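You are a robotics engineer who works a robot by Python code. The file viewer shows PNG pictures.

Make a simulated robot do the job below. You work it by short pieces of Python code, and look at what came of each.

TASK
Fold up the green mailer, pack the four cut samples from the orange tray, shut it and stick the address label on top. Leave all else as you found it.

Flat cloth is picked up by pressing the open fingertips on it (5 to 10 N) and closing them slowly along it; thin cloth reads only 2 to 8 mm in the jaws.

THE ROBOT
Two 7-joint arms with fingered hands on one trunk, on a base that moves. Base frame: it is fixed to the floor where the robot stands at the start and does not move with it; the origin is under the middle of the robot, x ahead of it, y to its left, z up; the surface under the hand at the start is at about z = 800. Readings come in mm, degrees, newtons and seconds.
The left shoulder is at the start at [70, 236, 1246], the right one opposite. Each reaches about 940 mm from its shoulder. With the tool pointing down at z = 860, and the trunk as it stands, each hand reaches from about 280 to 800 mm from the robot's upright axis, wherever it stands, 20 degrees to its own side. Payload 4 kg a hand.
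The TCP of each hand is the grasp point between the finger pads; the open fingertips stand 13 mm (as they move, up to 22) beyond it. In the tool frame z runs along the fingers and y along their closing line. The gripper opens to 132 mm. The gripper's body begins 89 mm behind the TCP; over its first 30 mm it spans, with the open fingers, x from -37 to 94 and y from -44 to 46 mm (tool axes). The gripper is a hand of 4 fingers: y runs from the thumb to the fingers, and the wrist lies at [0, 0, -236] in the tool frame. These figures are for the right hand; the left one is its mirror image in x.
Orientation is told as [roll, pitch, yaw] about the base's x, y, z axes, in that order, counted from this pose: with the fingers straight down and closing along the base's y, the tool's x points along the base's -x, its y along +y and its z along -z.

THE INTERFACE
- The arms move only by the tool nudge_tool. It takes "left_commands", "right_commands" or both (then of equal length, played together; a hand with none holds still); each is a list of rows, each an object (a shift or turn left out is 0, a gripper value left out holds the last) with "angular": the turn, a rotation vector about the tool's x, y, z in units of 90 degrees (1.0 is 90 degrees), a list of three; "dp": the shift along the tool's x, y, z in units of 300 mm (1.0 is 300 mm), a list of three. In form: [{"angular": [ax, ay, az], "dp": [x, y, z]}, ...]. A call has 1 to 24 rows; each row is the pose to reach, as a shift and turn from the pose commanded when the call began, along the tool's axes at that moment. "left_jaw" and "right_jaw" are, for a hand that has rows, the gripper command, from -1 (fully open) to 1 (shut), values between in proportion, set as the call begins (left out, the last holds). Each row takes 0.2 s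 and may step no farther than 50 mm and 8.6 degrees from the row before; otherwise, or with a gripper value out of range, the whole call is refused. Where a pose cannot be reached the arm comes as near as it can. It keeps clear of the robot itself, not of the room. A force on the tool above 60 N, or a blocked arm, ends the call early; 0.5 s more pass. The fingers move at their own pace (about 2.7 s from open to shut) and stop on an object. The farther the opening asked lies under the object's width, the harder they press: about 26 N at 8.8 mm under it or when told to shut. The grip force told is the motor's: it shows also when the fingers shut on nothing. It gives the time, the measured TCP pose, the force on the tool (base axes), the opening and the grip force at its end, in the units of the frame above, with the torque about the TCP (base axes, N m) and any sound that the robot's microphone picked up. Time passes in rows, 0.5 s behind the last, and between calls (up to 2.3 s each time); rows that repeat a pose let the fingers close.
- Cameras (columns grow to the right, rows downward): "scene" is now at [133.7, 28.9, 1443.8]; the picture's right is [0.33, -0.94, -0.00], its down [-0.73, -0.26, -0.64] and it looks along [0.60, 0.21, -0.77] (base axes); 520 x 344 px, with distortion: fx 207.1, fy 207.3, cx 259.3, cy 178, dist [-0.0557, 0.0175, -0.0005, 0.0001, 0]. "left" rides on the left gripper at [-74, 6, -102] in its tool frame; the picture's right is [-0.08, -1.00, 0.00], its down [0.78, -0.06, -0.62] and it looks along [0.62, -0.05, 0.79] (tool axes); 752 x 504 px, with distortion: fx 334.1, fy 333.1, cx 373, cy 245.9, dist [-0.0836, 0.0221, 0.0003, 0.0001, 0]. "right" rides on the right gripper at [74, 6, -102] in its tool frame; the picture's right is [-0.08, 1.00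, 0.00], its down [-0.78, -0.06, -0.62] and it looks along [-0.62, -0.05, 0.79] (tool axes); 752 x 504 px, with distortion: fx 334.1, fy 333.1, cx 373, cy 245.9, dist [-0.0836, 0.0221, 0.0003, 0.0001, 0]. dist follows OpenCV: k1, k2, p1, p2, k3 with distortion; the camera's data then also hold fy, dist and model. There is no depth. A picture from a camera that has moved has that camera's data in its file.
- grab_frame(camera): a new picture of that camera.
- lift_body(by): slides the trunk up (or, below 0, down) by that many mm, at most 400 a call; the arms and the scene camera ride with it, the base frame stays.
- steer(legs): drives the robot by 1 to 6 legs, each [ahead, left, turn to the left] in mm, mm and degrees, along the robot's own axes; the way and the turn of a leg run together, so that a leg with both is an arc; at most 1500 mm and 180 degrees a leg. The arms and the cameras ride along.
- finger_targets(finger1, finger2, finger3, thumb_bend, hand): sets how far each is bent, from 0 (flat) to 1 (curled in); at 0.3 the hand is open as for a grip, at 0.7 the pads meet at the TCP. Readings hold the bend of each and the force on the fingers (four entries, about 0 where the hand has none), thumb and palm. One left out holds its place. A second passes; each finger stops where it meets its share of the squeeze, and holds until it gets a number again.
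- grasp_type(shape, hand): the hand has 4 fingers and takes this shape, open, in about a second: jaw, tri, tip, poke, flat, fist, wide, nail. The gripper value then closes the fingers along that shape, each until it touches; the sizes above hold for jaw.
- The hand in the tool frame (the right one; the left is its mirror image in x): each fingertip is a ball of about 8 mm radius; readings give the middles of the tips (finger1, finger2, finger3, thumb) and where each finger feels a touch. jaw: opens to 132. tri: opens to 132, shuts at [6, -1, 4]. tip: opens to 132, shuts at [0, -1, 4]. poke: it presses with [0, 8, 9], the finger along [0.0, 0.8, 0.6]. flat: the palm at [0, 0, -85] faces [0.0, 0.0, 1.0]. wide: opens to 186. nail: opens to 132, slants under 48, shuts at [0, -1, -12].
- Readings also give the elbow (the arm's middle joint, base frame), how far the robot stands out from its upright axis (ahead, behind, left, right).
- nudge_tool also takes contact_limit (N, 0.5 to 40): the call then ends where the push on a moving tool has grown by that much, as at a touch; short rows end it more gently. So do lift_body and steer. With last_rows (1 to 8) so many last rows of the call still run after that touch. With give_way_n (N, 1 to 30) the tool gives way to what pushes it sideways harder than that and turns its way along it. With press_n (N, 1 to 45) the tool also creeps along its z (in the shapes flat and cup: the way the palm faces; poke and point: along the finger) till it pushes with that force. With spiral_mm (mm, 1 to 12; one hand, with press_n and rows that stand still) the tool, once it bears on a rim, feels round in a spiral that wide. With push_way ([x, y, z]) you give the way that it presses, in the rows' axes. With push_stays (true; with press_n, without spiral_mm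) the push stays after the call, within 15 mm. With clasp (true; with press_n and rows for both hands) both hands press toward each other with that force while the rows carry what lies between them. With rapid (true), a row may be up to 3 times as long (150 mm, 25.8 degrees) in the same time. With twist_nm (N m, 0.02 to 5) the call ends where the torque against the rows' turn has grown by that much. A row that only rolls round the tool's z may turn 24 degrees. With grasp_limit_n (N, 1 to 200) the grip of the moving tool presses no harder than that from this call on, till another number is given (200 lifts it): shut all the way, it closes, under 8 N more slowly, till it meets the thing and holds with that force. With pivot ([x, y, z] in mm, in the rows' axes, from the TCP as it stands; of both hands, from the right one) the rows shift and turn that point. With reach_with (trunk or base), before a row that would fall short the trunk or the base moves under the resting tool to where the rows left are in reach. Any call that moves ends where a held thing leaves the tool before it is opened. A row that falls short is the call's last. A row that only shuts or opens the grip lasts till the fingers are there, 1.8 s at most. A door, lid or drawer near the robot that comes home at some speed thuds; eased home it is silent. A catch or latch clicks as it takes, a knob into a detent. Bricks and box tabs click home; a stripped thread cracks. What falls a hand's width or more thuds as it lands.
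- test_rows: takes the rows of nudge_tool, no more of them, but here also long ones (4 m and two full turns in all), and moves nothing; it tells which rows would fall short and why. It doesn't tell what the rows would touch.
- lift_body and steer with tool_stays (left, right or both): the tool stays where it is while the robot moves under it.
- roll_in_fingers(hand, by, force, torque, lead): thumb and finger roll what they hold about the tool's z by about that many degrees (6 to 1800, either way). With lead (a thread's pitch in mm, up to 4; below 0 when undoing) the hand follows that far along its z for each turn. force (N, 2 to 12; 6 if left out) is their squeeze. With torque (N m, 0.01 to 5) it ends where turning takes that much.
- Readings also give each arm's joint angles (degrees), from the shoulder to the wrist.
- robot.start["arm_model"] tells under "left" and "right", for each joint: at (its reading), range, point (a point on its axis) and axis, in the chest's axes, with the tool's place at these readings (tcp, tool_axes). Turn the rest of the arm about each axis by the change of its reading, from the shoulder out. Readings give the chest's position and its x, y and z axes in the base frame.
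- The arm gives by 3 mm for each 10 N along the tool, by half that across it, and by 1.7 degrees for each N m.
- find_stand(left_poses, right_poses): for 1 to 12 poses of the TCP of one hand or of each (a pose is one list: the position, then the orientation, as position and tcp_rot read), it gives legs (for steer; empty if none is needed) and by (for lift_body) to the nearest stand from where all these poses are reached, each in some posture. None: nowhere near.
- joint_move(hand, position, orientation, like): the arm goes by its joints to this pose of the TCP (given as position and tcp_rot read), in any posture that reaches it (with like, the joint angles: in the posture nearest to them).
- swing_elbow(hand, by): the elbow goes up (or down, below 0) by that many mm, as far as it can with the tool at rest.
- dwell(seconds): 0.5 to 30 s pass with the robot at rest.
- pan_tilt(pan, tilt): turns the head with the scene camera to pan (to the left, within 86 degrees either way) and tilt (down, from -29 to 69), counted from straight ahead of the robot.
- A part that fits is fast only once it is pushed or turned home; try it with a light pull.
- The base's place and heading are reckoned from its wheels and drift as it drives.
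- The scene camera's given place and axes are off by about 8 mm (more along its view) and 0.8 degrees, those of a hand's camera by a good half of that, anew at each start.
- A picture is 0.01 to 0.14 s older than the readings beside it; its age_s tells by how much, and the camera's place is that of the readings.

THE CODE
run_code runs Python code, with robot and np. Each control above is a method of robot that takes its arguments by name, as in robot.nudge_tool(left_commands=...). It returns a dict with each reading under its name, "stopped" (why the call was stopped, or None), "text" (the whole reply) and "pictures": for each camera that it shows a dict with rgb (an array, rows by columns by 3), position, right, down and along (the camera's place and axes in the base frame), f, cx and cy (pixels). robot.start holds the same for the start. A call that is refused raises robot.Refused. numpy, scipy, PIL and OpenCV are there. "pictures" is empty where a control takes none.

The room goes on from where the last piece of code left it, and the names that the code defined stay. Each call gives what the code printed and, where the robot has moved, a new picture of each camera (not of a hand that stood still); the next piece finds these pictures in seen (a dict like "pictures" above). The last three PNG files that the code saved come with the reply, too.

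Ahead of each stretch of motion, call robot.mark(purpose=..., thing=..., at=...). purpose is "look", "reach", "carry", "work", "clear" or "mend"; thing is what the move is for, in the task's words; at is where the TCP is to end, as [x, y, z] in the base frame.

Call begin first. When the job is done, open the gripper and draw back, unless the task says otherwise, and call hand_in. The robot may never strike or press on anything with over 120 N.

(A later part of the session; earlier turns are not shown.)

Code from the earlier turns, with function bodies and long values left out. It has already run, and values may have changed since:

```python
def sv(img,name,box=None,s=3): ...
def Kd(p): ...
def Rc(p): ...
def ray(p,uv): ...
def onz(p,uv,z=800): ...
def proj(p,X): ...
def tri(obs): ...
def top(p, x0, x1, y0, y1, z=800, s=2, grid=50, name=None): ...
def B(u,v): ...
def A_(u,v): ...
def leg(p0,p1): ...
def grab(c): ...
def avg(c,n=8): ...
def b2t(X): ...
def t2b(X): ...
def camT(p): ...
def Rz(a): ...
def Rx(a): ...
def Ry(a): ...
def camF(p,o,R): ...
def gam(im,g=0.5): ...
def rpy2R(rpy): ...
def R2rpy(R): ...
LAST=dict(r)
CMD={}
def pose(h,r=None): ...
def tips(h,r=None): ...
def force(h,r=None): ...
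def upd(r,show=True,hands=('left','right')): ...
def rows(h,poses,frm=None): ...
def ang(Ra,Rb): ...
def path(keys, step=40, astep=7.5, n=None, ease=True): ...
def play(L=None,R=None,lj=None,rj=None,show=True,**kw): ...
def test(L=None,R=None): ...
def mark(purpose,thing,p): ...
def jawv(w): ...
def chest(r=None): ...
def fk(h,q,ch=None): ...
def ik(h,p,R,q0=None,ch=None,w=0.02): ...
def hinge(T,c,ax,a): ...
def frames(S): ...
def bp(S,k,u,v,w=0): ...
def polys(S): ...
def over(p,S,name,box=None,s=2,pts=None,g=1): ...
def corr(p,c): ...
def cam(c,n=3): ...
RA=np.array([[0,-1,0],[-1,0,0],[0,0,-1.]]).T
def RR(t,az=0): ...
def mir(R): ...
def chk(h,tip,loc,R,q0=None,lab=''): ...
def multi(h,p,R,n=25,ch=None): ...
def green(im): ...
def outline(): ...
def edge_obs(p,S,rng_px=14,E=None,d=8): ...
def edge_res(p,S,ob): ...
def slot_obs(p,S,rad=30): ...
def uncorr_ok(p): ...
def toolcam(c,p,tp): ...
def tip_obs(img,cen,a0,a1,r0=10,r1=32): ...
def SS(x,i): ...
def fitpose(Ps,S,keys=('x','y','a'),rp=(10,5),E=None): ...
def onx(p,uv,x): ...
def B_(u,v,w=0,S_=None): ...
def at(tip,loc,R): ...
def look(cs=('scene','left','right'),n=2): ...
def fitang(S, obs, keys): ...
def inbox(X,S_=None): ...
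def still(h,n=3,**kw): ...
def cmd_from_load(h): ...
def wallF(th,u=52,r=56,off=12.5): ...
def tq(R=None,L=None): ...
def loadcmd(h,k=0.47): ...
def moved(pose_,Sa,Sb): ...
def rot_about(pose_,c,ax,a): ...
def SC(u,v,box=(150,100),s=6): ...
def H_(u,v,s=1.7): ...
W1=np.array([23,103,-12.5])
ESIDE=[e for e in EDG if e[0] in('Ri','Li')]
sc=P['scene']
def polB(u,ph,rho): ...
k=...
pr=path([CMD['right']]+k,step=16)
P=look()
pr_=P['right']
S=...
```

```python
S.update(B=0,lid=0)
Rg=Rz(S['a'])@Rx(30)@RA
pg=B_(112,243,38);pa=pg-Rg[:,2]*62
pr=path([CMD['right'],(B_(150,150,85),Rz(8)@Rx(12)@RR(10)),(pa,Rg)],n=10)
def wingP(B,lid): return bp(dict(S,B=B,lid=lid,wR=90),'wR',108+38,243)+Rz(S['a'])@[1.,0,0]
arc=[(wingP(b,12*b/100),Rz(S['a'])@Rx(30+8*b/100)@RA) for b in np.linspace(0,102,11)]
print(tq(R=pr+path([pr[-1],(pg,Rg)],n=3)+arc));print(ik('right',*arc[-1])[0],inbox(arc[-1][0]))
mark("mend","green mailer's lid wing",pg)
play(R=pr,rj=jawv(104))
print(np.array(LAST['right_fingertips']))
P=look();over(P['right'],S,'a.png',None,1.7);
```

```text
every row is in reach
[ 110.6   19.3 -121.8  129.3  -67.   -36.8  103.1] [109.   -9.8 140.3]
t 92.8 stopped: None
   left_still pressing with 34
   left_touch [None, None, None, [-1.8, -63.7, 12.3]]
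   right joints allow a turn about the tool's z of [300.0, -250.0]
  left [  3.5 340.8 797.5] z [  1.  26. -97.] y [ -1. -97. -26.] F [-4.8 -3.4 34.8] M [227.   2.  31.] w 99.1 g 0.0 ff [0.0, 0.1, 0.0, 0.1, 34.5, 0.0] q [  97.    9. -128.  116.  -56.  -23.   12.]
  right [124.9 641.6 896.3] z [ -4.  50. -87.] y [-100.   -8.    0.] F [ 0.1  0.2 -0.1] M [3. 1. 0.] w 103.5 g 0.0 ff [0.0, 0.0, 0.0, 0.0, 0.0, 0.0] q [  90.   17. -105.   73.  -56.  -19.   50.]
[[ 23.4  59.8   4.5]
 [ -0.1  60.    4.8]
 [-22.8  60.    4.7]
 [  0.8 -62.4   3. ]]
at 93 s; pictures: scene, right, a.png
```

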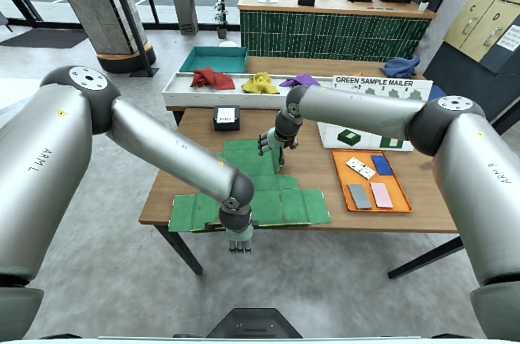

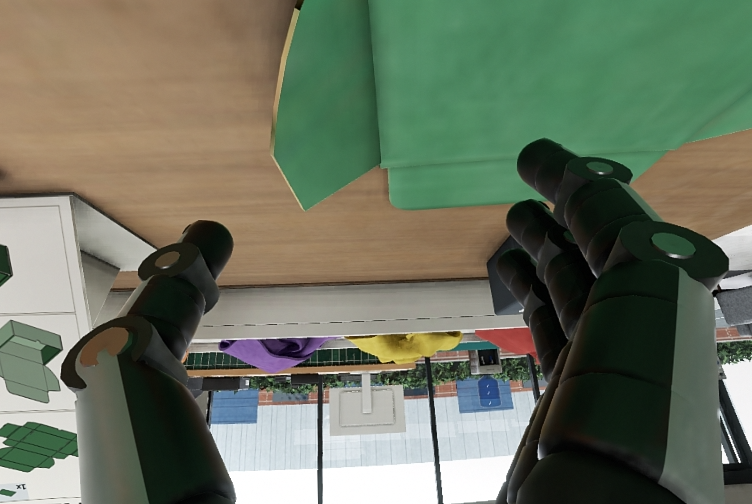

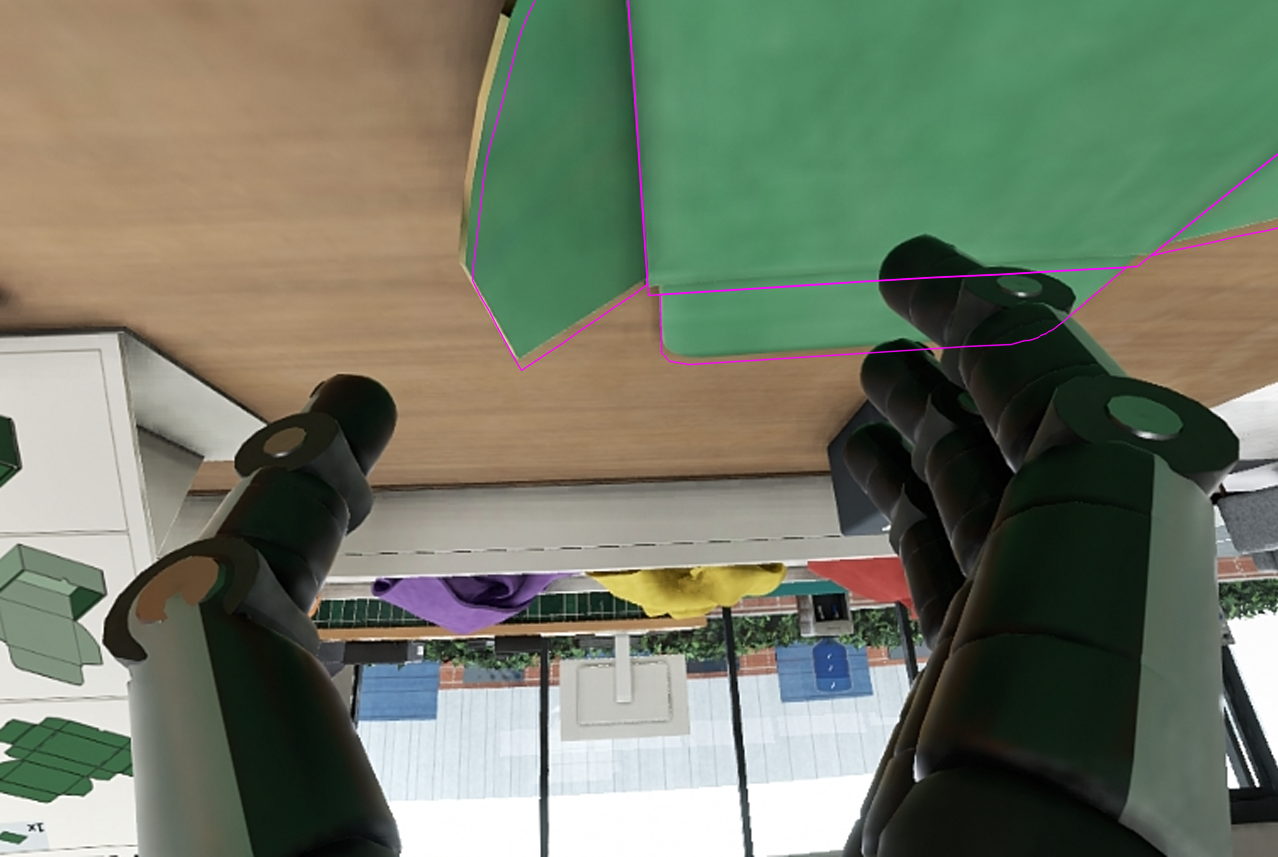

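```python
pg=B_(110,242,38)
pr=path([CMD['right'],(pg,Rg)],n=4)
play(R=pr,show=False)
play(R=[pr[-1]]*3,rj=1,grasp_limit_n=16)
print(np.array(LAST['right_fingertips']))
P=look();S['wR']=90;over(P['right'],S,'a.png',None,1.7);
```

```text
t 99.5 stopped: None
   left_mean force [-3.61, -4.65, 34.42]
   left_still pressing with 34
   left_touch [None, None, None, [-1.4, -63.6, 12.1]]
   right_mean force [0.03, -0.11, 0.59]
   right_touch [[25.2, -6.1, 7.9], [1.1, -11.9, 4.0], None, [-0.3, -18.4, -1.1]]
   right joints allow a turn about the tool's z of [280.0, -240.0]
  left [  3.6 340.3 797.3] z [  1.  25. -97.] y [ -1. -97. -25.] F [-3.7 -4.6 33.8] M [221.   6.  24.] w 99.4 g 0.1 ff [0.0, 0.0, 0.0, 0.1, 34.3, 0.1] q [  97.    9. -128.  116.  -56.  -23.   12.]
  right [118.  671.6 841.1] z [ -4.  50. -87.] y [-100.   -7.    1.] F [-1.8 -1.   3.3] M [ -8.  13. -11.] w 12.0 g 15.8 ff [7.8, 2.0, 0.0, 0.0, 6.0, 0.1] q [  85.   11. -107.   59.  -50.  -16.   43.]
[[ 23.2  -2.1   3.8]
 [  0.3  -6.8   1.9]
 [-22.8  -9.2   1.8]
 [  0.3 -25.4   0.9]]
at 100 s; pictures: scene, right, a.png
```

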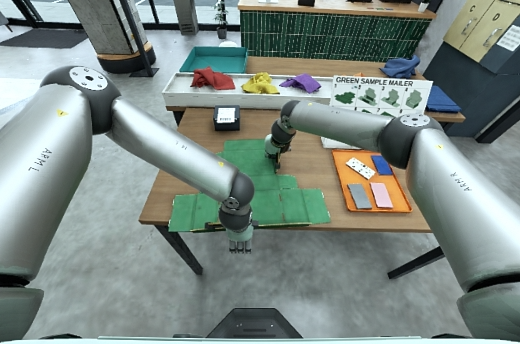

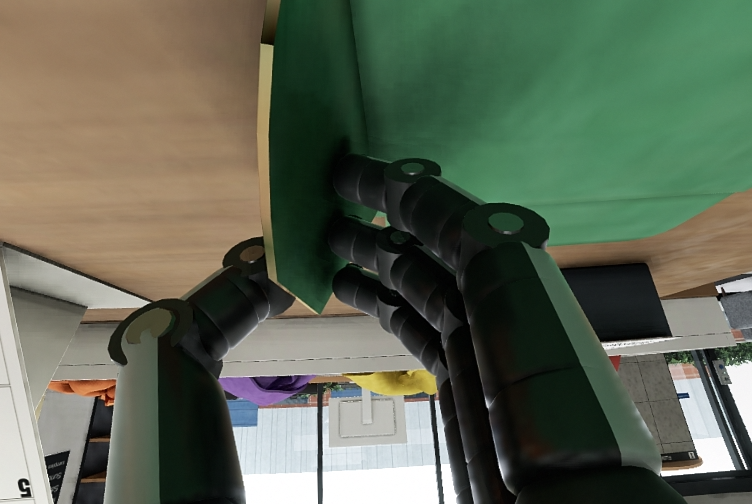

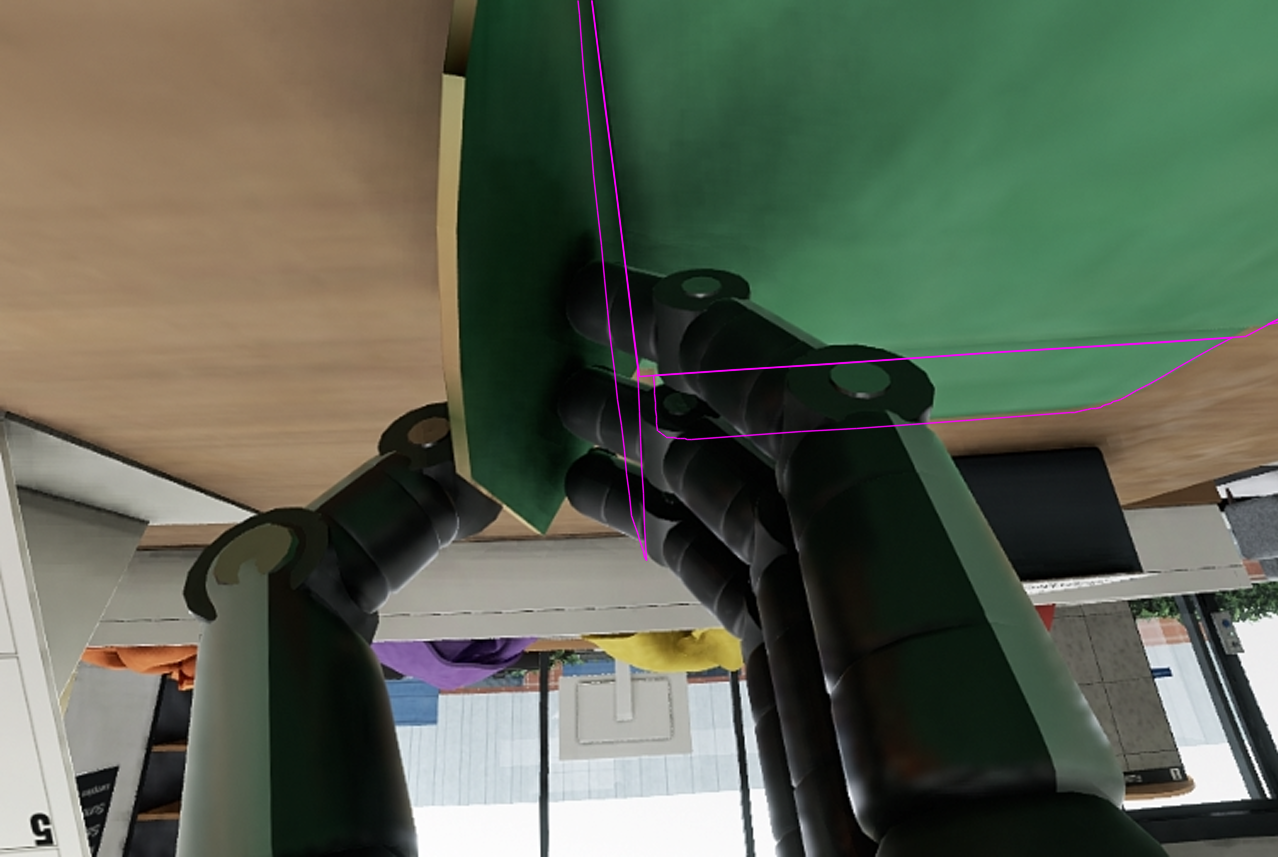

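```python
PL_=np.array([0,-15,1.])
print(inbox(pose('right')[0]+pose('right')[1]@PL_))
def wingP(B,lid): return bp(dict(S,B=B,lid=lid,wR=90),'wR',108+39,242)+Rz(S['a'])@[1.,0,0]
def arcB(b): return at(wingP(b,14*b/100),PL_,Rz(S['a'])@Rx(30+8*b/100)@RA)
pr=path([CMD['right']]+[arcB(b) for b in(5,15,25,35,45)],n=9)
mark("work","green mailer's back wall",pr[-1][0])
play(R=pr)
print(np.array(LAST['right_fingertips']))
P=look();S.update(B=45,lid=6);over(P['right'],S,'a.png',None,1.7);over(P['scene'],S,'b.png',(150,50,370,260),5);
```

```text
[123.8 240.4  36.6]
t 101.8 stopped: None
   left_still pressing with 34
   left_touch [None, None, None, [-1.2, -64.1, 11.4]]
   right_touch [[22.9, -15.0, 2.7], [0.7, -14.1, 1.9], [-22.9, -14.5, 1.5], [-0.9, -17.3, 1.3]]
   right joints allow a turn about the tool's z of [120.0, -260.0]
  left [  3.7 340.7 797.7] z [  1.  26. -97.] y [ -1. -97. -26.] F [-4.1 -3.8 33.9] M [224.   0.  27.] w 99.1 g 0.1 ff [0.0, 0.0, 0.0, 0.0, 34.6, 0.0] q [  98.    9. -127.  117.  -56.  -23.   12.]
  right [110.4 586.1 951.3] z [ -4.  56. -83.] y [-100.   -8.    0.] F [ 0.7  2.2 -1.3] M [4. 0. 8.] w 9.9 g 15.9 ff [0.5, 1.0, 3.1, 0.0, 5.7, 0.1] q [  96.   22. -102.   93.  -66.  -26.   64.]
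[[ 23.8  -7.1   1.9]
 [  0.3  -6.8   1.9]
 [-22.8  -7.2   0.9]
 [  0.4 -24.9   2.1]]
at 102 s; pictures: scene, right, a.png, b.png
```

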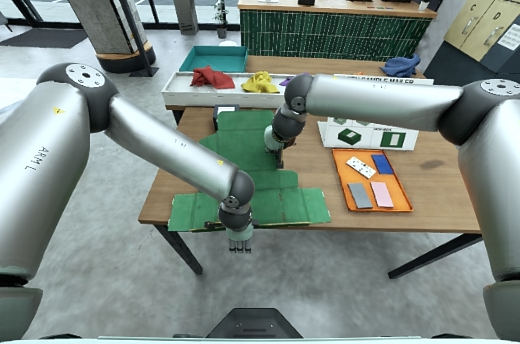

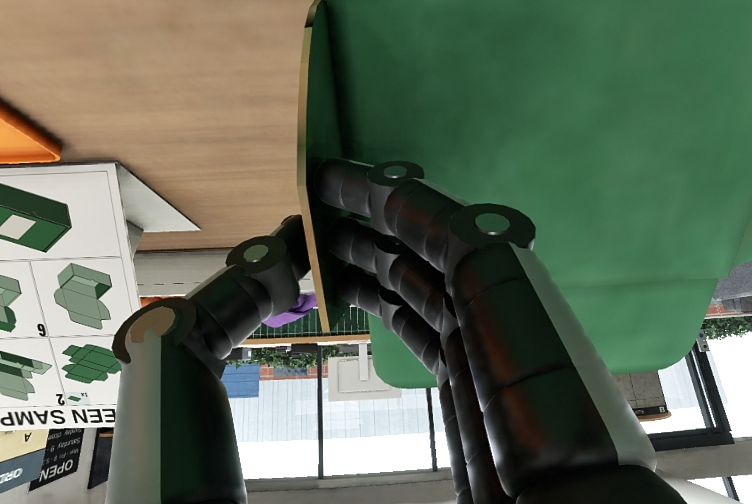

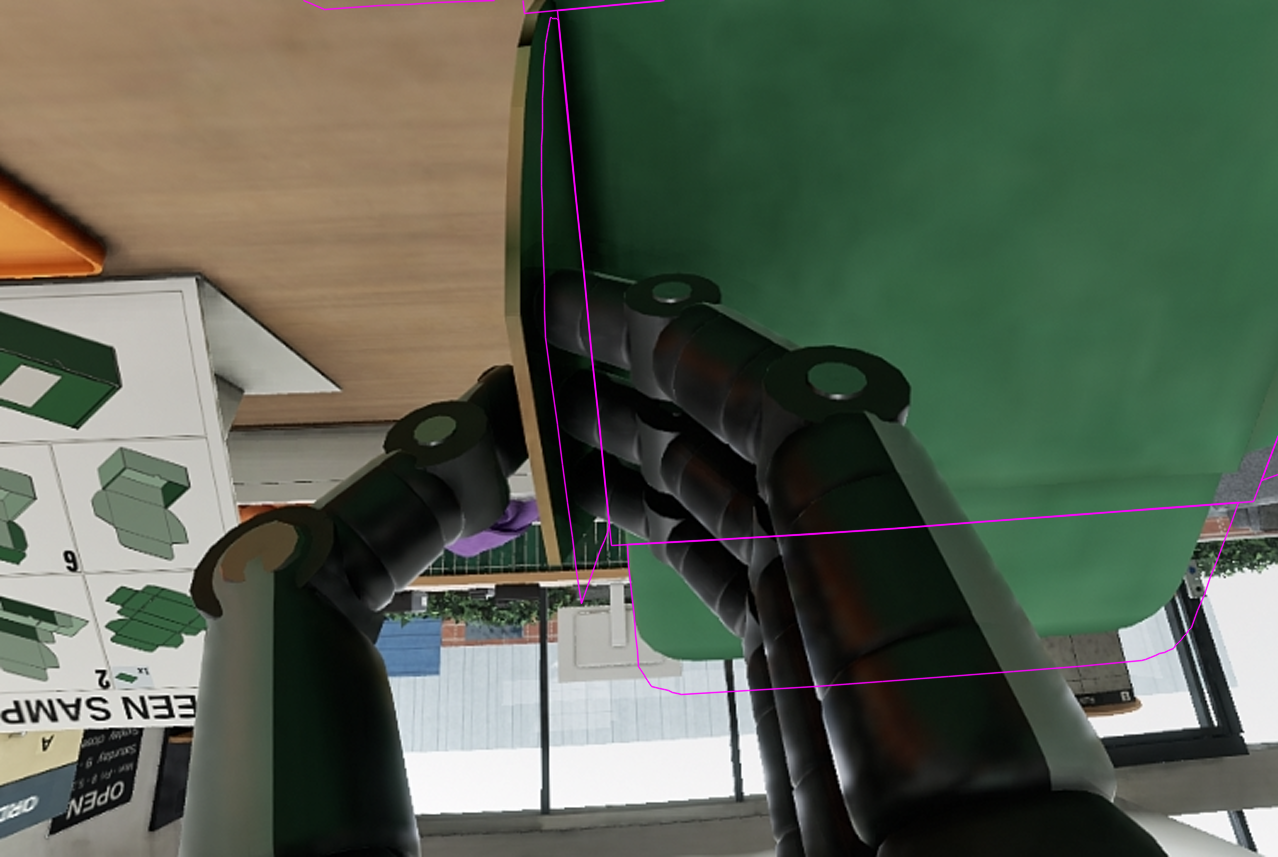

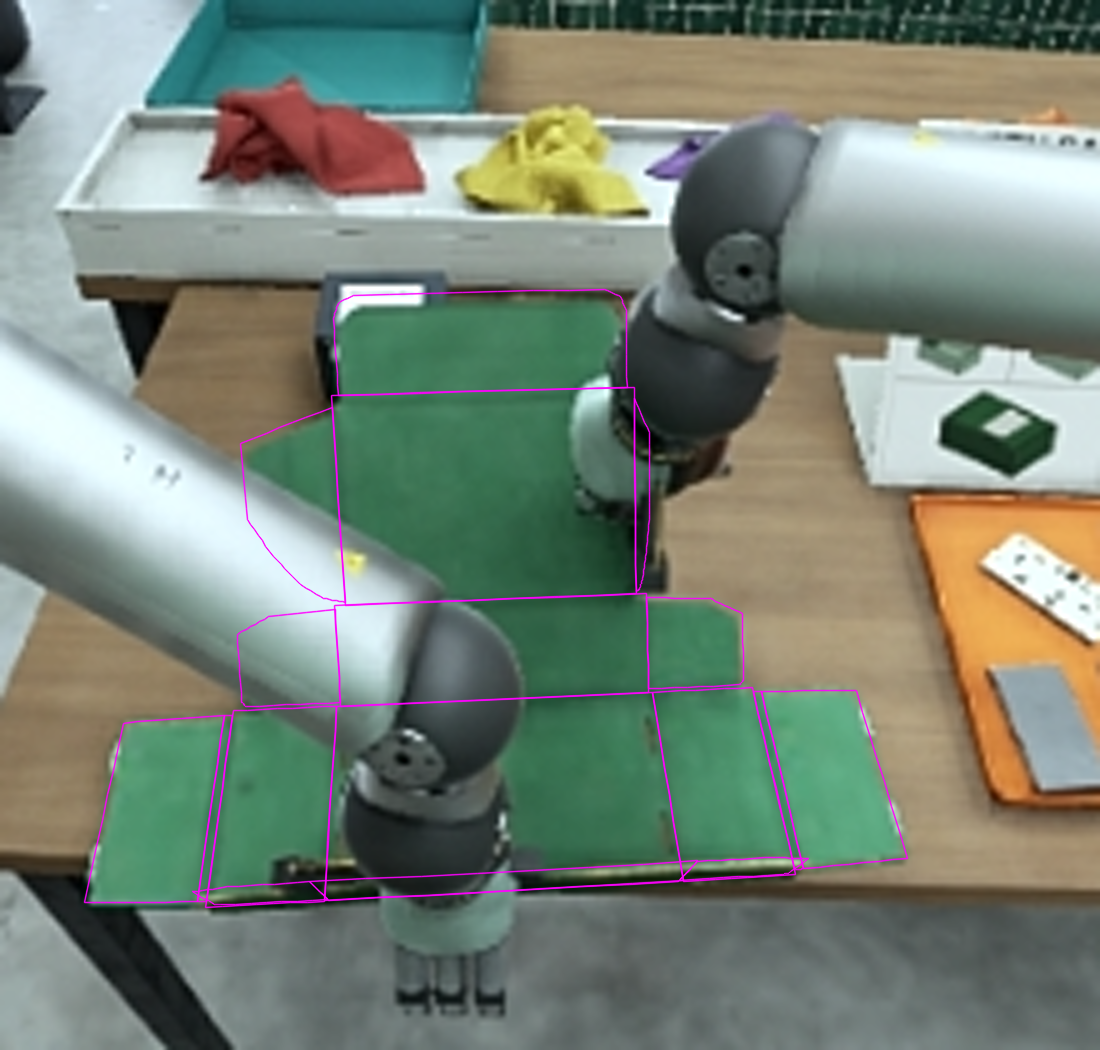

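```python
def wingP(B,lid): return bp(dict(S,B=B,lid=lid,wR=90),'wR',108+47,242)+Rz(S['a'])@[-1.,0,0]
def arcB(b): return at(wingP(b,2+18*(b-44)/56),PL_,Rz(S['a'])@Rx(33.6+14*(b-44)/56)@RA)
pr=[CMD['right']]*2+path([CMD['right']]+[arcB(b) for b in(55,65,75,85,93,100)],n=11)
print(tq(R=pr),inbox(pr[-1][0]),np.linalg.norm(arcB(44)[0]-CMD['right'][0]))
mark("work","green mailer's back wall",pr[-1][0])
play(R=pr,rj=1,grasp_limit_n=30)
print(np.array(LAST['right_fingertips']))
P=look();S.update(B=100,lid=20);over(P['right'],S,'a.png',None,1.7);over(P['scene'],S,'b.png',(150,50,370,260),5);over(P['left'],S,'c.png',None,1.7);
```

```text
every row is in reach [ 92.  -21.6 128.6] 4.633719951011864
t 104.9 stopped: None
   left_still pressing with 34
   left_touch [None, None, None, [-2.8, -64.3, 11.6]]
   right_touch [[18.1, -12.1, 7.4], [0.1, -13.6, 1.6], [-23.5, -13.7, -0.2], [-0.5, -14.8, 0.7]]
   right joints allow a turn about the tool's z of [40.0, -240.0]
  left [  3.6 340.7 797.5] z [  1.  25. -97.] y [ -1. -97. -25.] F [-3.6 -4.3 32.3] M [215.   3.  23.] w 98.9 g 0.0 ff [0.1, 0.0, 0.0, 0.1, 32.7, 0.0] q [  98.    9. -128.  116.  -56.  -22.   12.]
  right [120.9 410.1 935. ] z [ -5.  74. -67.] y [-100.   -8.   -1.] F [-1.7 -2.4  7.2] M [ 18. -23.  10.] w 10.0 g 25.6 ff [0.6, 6.7, 8.5, 0.0, 13.9, 0.0] q [ 111.    4. -129.  133.  -76.  -48.  128.]
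[[ 23.1  -9.5   0.9]
 [  0.3  -6.8   1.9]
 [-23.   -7.7   0.8]
 [ -0.4 -22.8   0.8]]
at 105 s; pictures: scene, right, a.png, b.png, c.png
```

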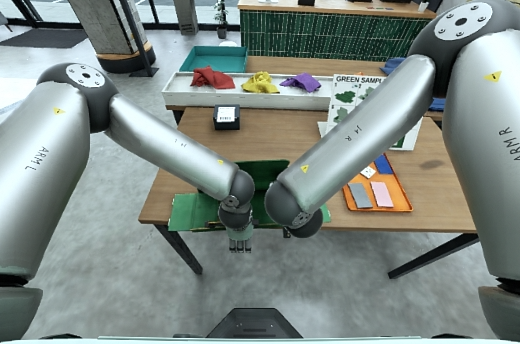

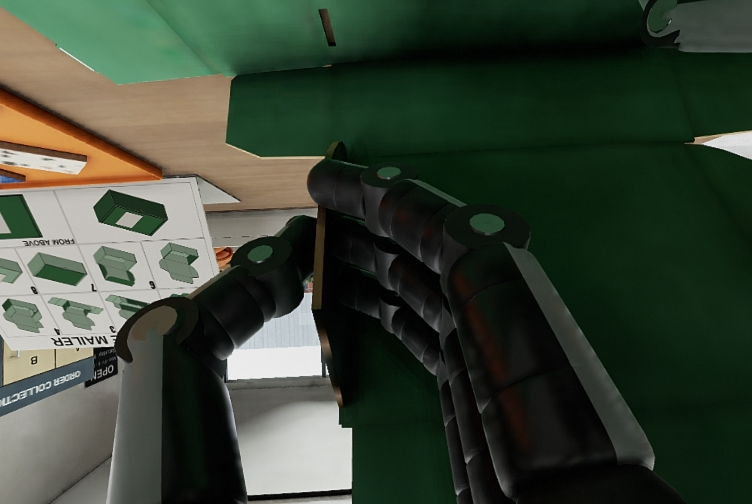

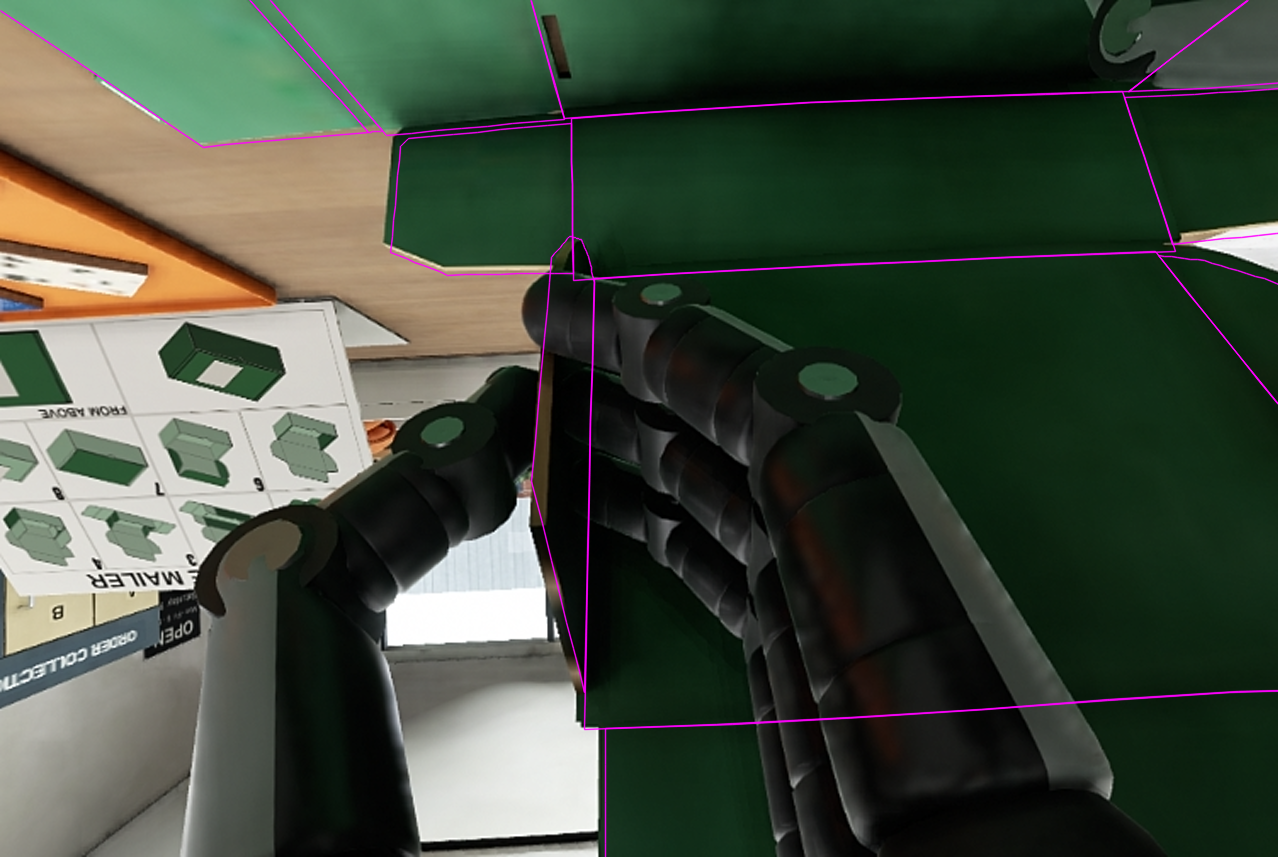

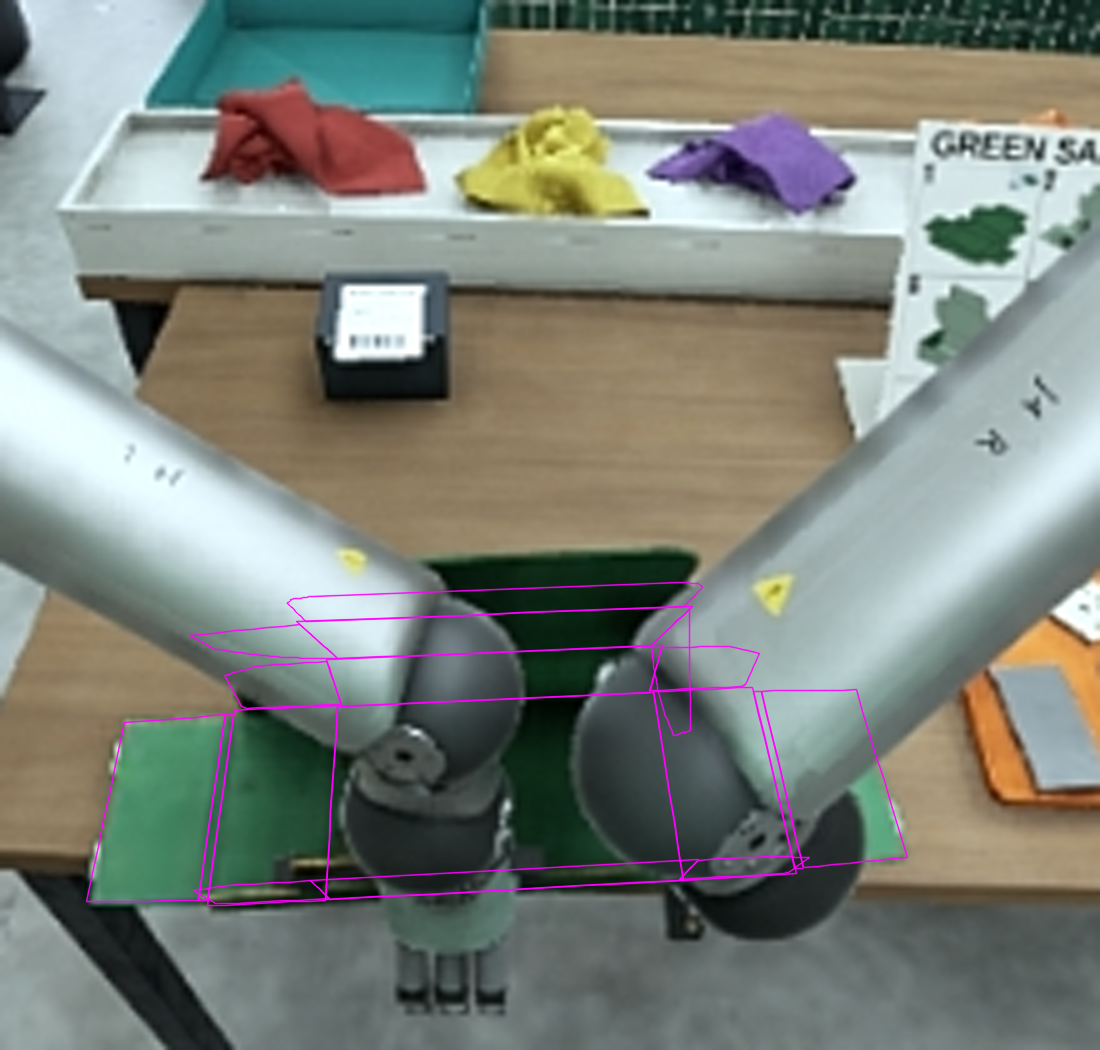

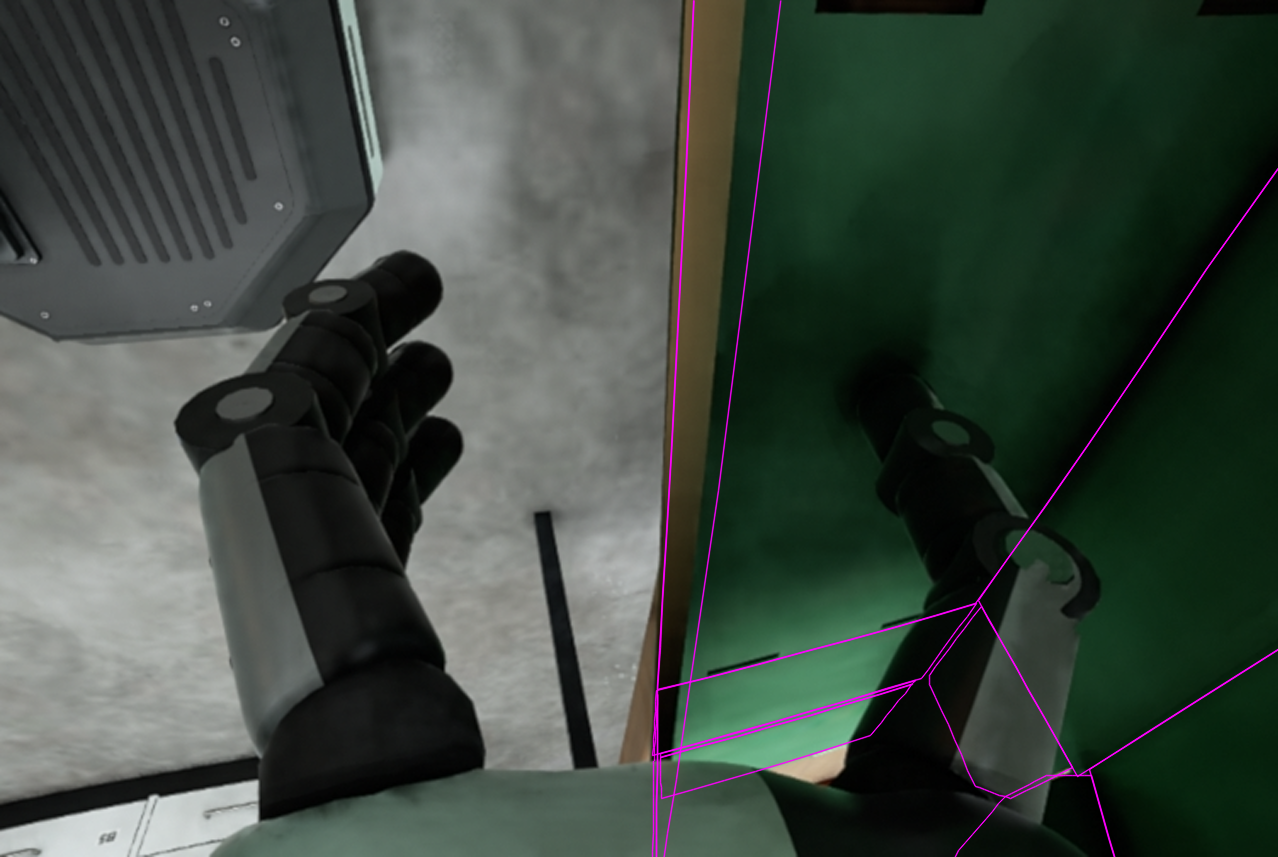

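```python
def arcB2(b,l): return at(wingP(b,l),PL_,Rz(S['a'])@Rx(33.6+14*(b-44)/56)@RA)
pr=path([CMD['right'],arcB2(85,13),arcB2(70,7),arcB2(55,2),arcB2(42,-2)],n=9)
mark("clear","green mailer's lid wing",pr[-1][0])
play(R=pr)
p0,R0=CMD['right']
pr=[(p0,R0)]*3+path([(p0,R0),(p0-R0[:,2]*45+[8,0,0],R0),(B_(190,140,165),Rz(4)@Rx(20)@RR(4)),(B_(290,160,95),RR(10,4))],step=35)
print(tq(R=pr))
play(R=pr,rj=jawv(90))
mark("reach","green mailer's back wall",B_(190,180,25))
r=upd(robot.finger_targets(finger1=0.0,finger2=0.0,finger3=0.0,thumb_bend=1.0,hand='right'))
P=look();S.update(B=38,lid=-4,wR=48);over(P['right'],S,'a.png',None,1.7);over(P['scene'],S,'b.png',(150,50,370,260),5);
```

```text
t 107.2 stopped: None
   left_still pressing with 34
   left_touch [None, None, None, [-2.6, -64.0, 12.5]]
   right_touch [[23.3, -13.0, 2.0], [0.9, -13.6, 1.7], [-22.5, -13.3, 2.2], [0.1, -17.0, 0.9]]
   right joints allow a turn about the tool's z of [120.0, -260.0]
  left [  3.2 342.  798.4] z [  1.  26. -97.] y [ -1. -97. -26.] F [-3.2 -1.7 32.9] M [220.   4.  30.] w 98.8 g 0.2 ff [0.0, 0.0, 0.0, 0.0, 33.4, 0.0] q [  98.    9. -128.  117.  -56.  -23.   12.]
  right [108.  601.5 945. ] z [ -4.  54. -84.] y [-100.   -7.    0.] F [ 0.5 -2.3 -1.5] M [-17.   4.  -3.] w 9.8 g 26.4 ff [2.4, 6.6, 5.3, 0.0, 15.8, 0.1] q [ 109.   14. -124.   90.  -50.  -13.   72.]
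every row is in reach
t 112.6 stopped: None
   left_still pressing with 34
   left_touch [None, None, None, [-2.4, -64.4, 10.5]]
   right joints allow a turn about the tool's z of [160.0, -220.0]
  left [  3.  341.4 798.9] z [  1.  26. -97.] y [ -1. -97. -26.] F [-4.  -4.2 35.5] M [227.   6.  24.] w 99.2 g 0.0 ff [0.0, 0.0, 0.1, 0.0, 34.4, 0.0] q [  98.    9. -127.  117.  -57.  -23.   13.]
  right [304.4 604.9 899.4] z [-17.  -1. -98.] y [-98.  -7.  17.] F [-0.4 -0.9  0.3] M [-2.  0. -1.] w 90.1 g 0.1 ff [0.0, 0.1, 0.0, 0.0, 0.0, 0.1] q [ 100.   21. -128.   50.  -61.   38.   31.]
t 113.9 stopped: None
   left_mean force [-3.73, -4.47, 34.42]
   left_still pressing with 34
   left_touch [None, None, None, [-1.7, -63.8, 11.9]]
   right_mean force [0.1, 0.13, -0.04]
  left [  3.1 341.6 799. ] z [  1.  26. -97.] y [ -1. -97. -26.] F [-4.4 -4.6 34.2] M [226.   5.  27.] w 99.4 g 0.1 ff [0.0, 0.0, 0.1, 0.1, 34.6, 0.0] q [  98.    9. -127.  117.  -57.  -23.   13.]
  right [304.9 604.9 899.6] z [-17.  -1. -98.] y [-98.  -7.  18.] F [-0.5  0.9 -0.3] M [ 0.  0. -5.] w 64.9 g 0.2 ff [0.1, 0.0, 0.0, 0.0, 0.0, 0.0] q [ 100.   20. -129.   49.  -62.   39.   31.]
at 114 s; pictures: scene, right, a.png, b.png
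```

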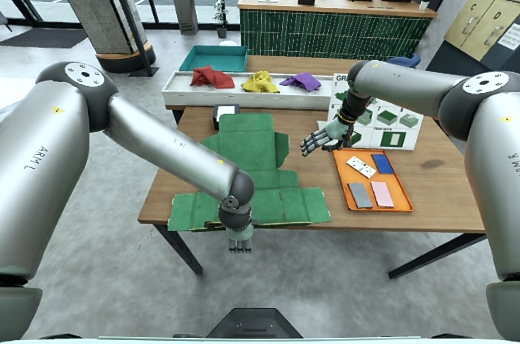

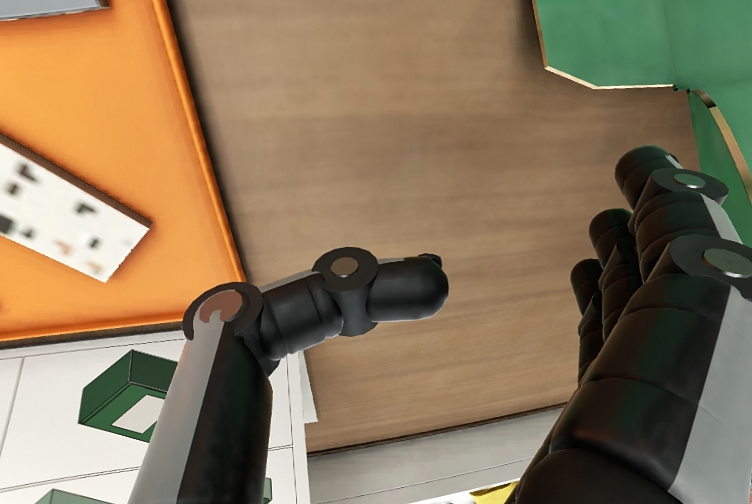

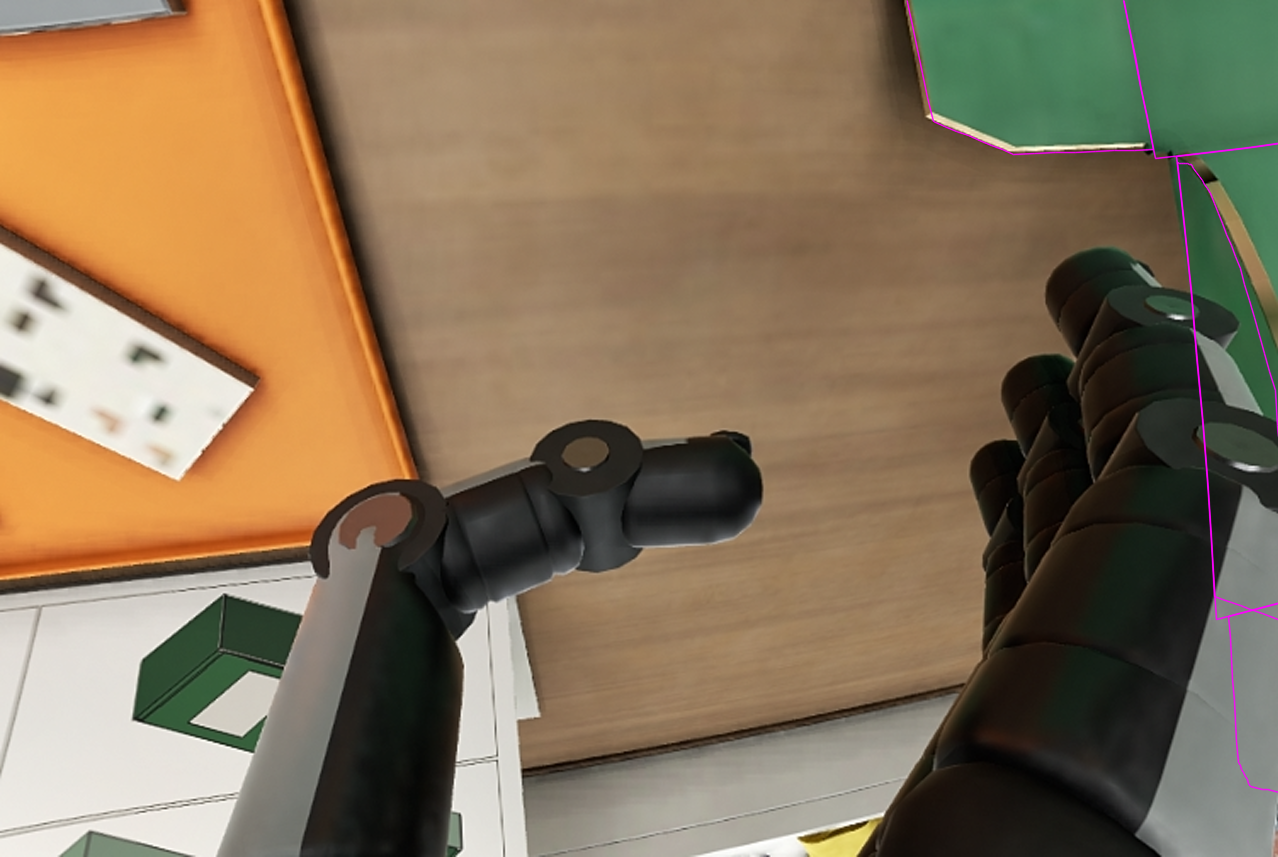

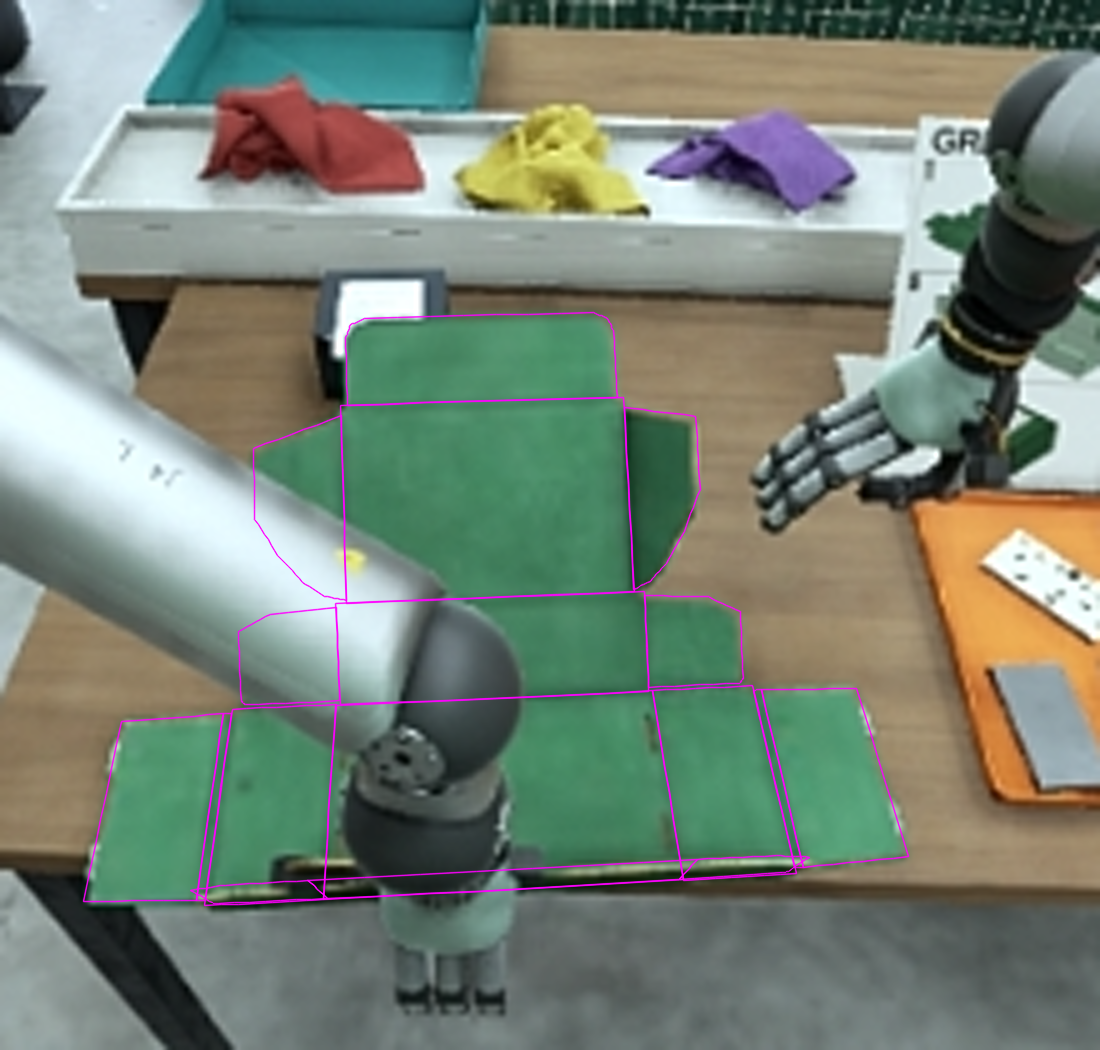

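```python
S=fitpose([P['scene']],S,rp=(10,8),E=ESIDE)
k=[at(B_(190,163,62),W1,RR(12,4)),at(B_(150,163,40),W1,RR(14,4)),at(B_(84,161,37),W1,RR(17,6))]
pr=path([CMD['right']]+k,step=18);print(len(pr),tq(R=pr))
mark("reach","green mailer's back wall",pr[-1][0])
play(R=pr);print(inbox(tips('right')))
P=look();over(P['scene'],S,'b.png',(150,50,370,260),5,pts=tips('right'));
```

```text
fit {'x': 26.9, 'y': 424.8, 'a': 4.1} [34] rms 0.32
11 every row is in reach
t 117.4 stopped: None
   left_still pressing with 34
   left_touch [None, None, None, [-2.2, -64.2, 11.7]]
   right joints allow a turn about the tool's z of [140.0, -230.0]
  left [  3.  341.5 798.9] z [  1.  26. -97.] y [ -1. -97. -26.] F [-3.6 -4.3 34.8] M [225.   3.  24.] w 99.4 g 0.0 ff [0.0, 0.0, 0.0, 0.0, 34.3, 0.0] q [  98.    9. -127.  117.  -57.  -23.   13.]
  right [190.5 623.2 798.6] z [-29.  -3. -96.] y [-95. -10.  29.] F [ 0.5 -0.9 -0.1] M [4. 0. 1.] w 76.6 g 0.1 ff [0.1, 0.1, 0.1, 0.1, 0.0, 0.0] q [  83.    3. -134.   24.  -48.   51.   36.]
[[ 80.  160.1  42.9]
 [ 81.4 182.8  37.7]
 [ 80.5 205.8  37.4]
 [168.2 186.1  45.1]]
at 117 s; pictures: scene, right, b.png
```

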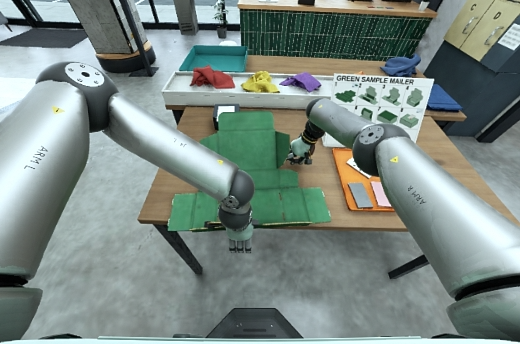

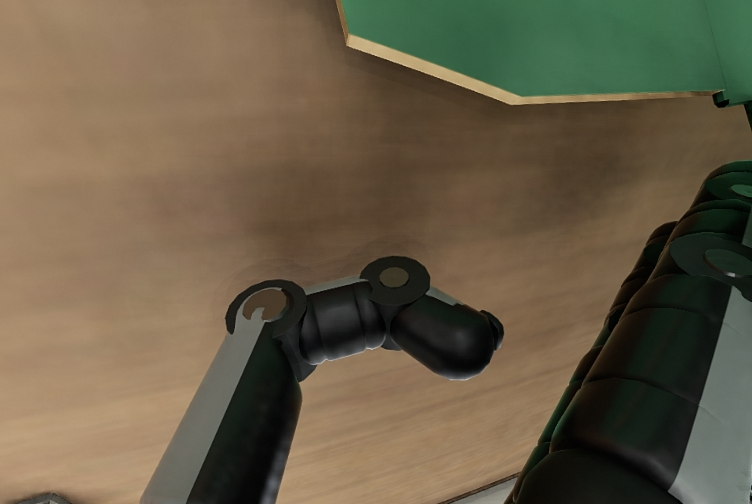

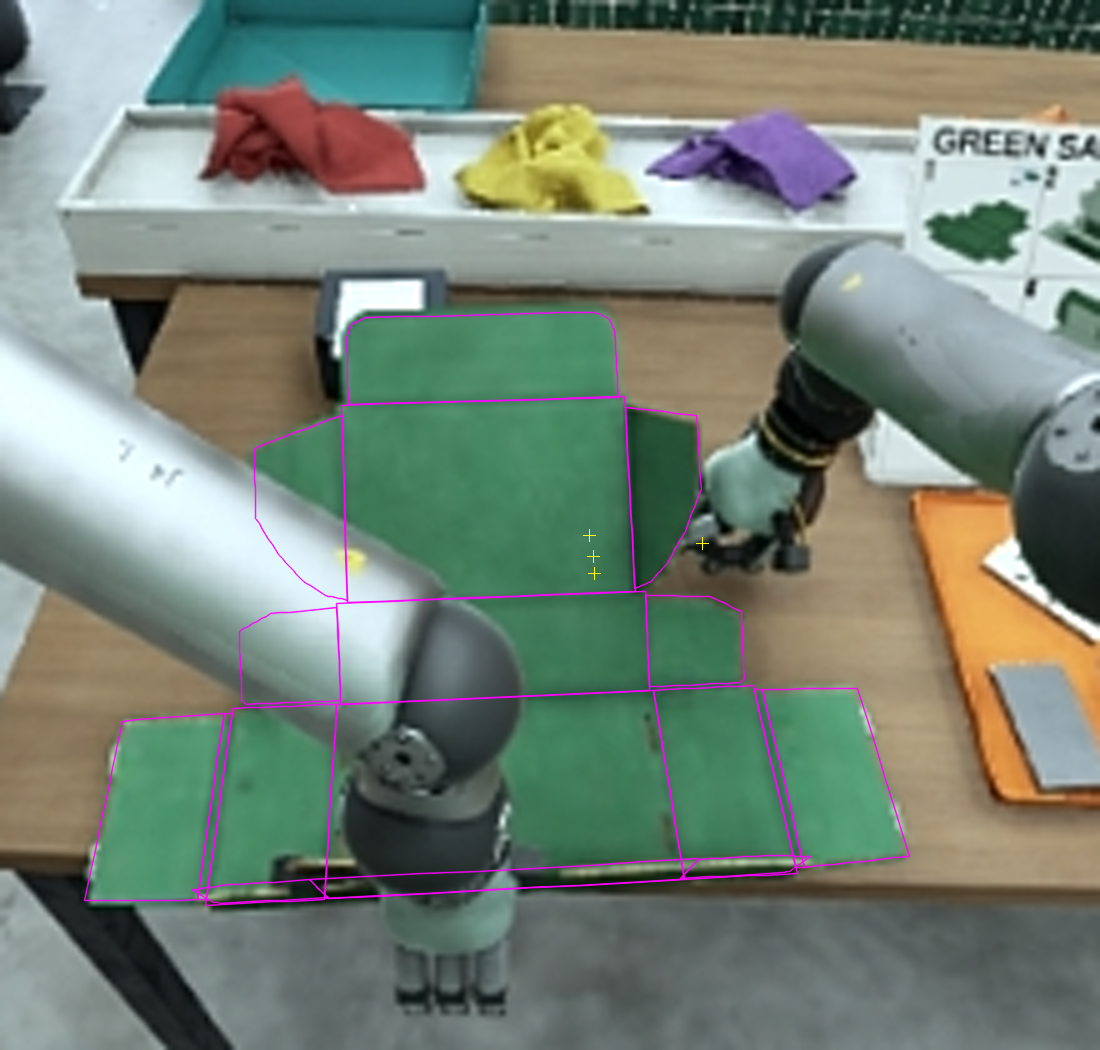

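```python
k=[at(polB(82,38,93),W1,RR(20,7)),at(polB(82,56,93),W1,RR(22,10)),at(polB(82,76,93),W1,RR(22,13)),at(polB(82,96,93),W1,RR(20,14)),at(polB(82,113,93),W1,RR(17,14))]
pr=path([CMD['right']]+k,n=12);print(len(pr),tq(R=pr))
mark("work","green mailer's back wall",pr[-1][0])
play(R=pr);print(inbox(tips('right')))
P=look();S.update(B=118,lid=8);over(P['scene'],S,'b.png',(150,50,370,260),5,pts=tips('right'));over(P['right'],S,'a.png',None,1.7,g=0.7);over(P['left'],S,'c.png',None,1.7,g=0.6);
```

```text
12 every row is in reach
t 120.2 stopped: None
   left_still pressing with 34
   left_touch [None, None, None, [-1.7, -63.7, 12.4]]
   right_touch [[28.1, 104.5, -11.6], None, None, None]
   right joints allow a turn about the tool's z of [150.0, -230.0]
  left [  3.2 341.6 799. ] z [  1.  26. -97.] y [ -1. -97. -26.] F [-4.6 -4.2 34.5] M [232.   0.  25.] w 99.4 g 0.0 ff [0.0, 0.1, 0.1, 0.0, 34.7, 0.1] q [  98.    9. -127.  117.  -57.  -23.   13.]
  right [190.2 515.5 847.7] z [-29.  -7. -96.] y [-93. -22.  30.] F [-0.1  2.  -0.3] M [-8.  2. -9.] w 75.7 g 0.6 ff [1.5, 0.0, 0.0, 0.0, 0.1, 0.0] q [  93.   28. -113.   75.  -59.   22.   37.]
[[ 78.4  40.2  89.1]
 [ 75.   62.9  87.4]
 [ 71.   85.6  87.1]
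 [160.6  77.8  94.2]]
at 120 s; pictures: scene, right, b.png, a.png, c.png
```

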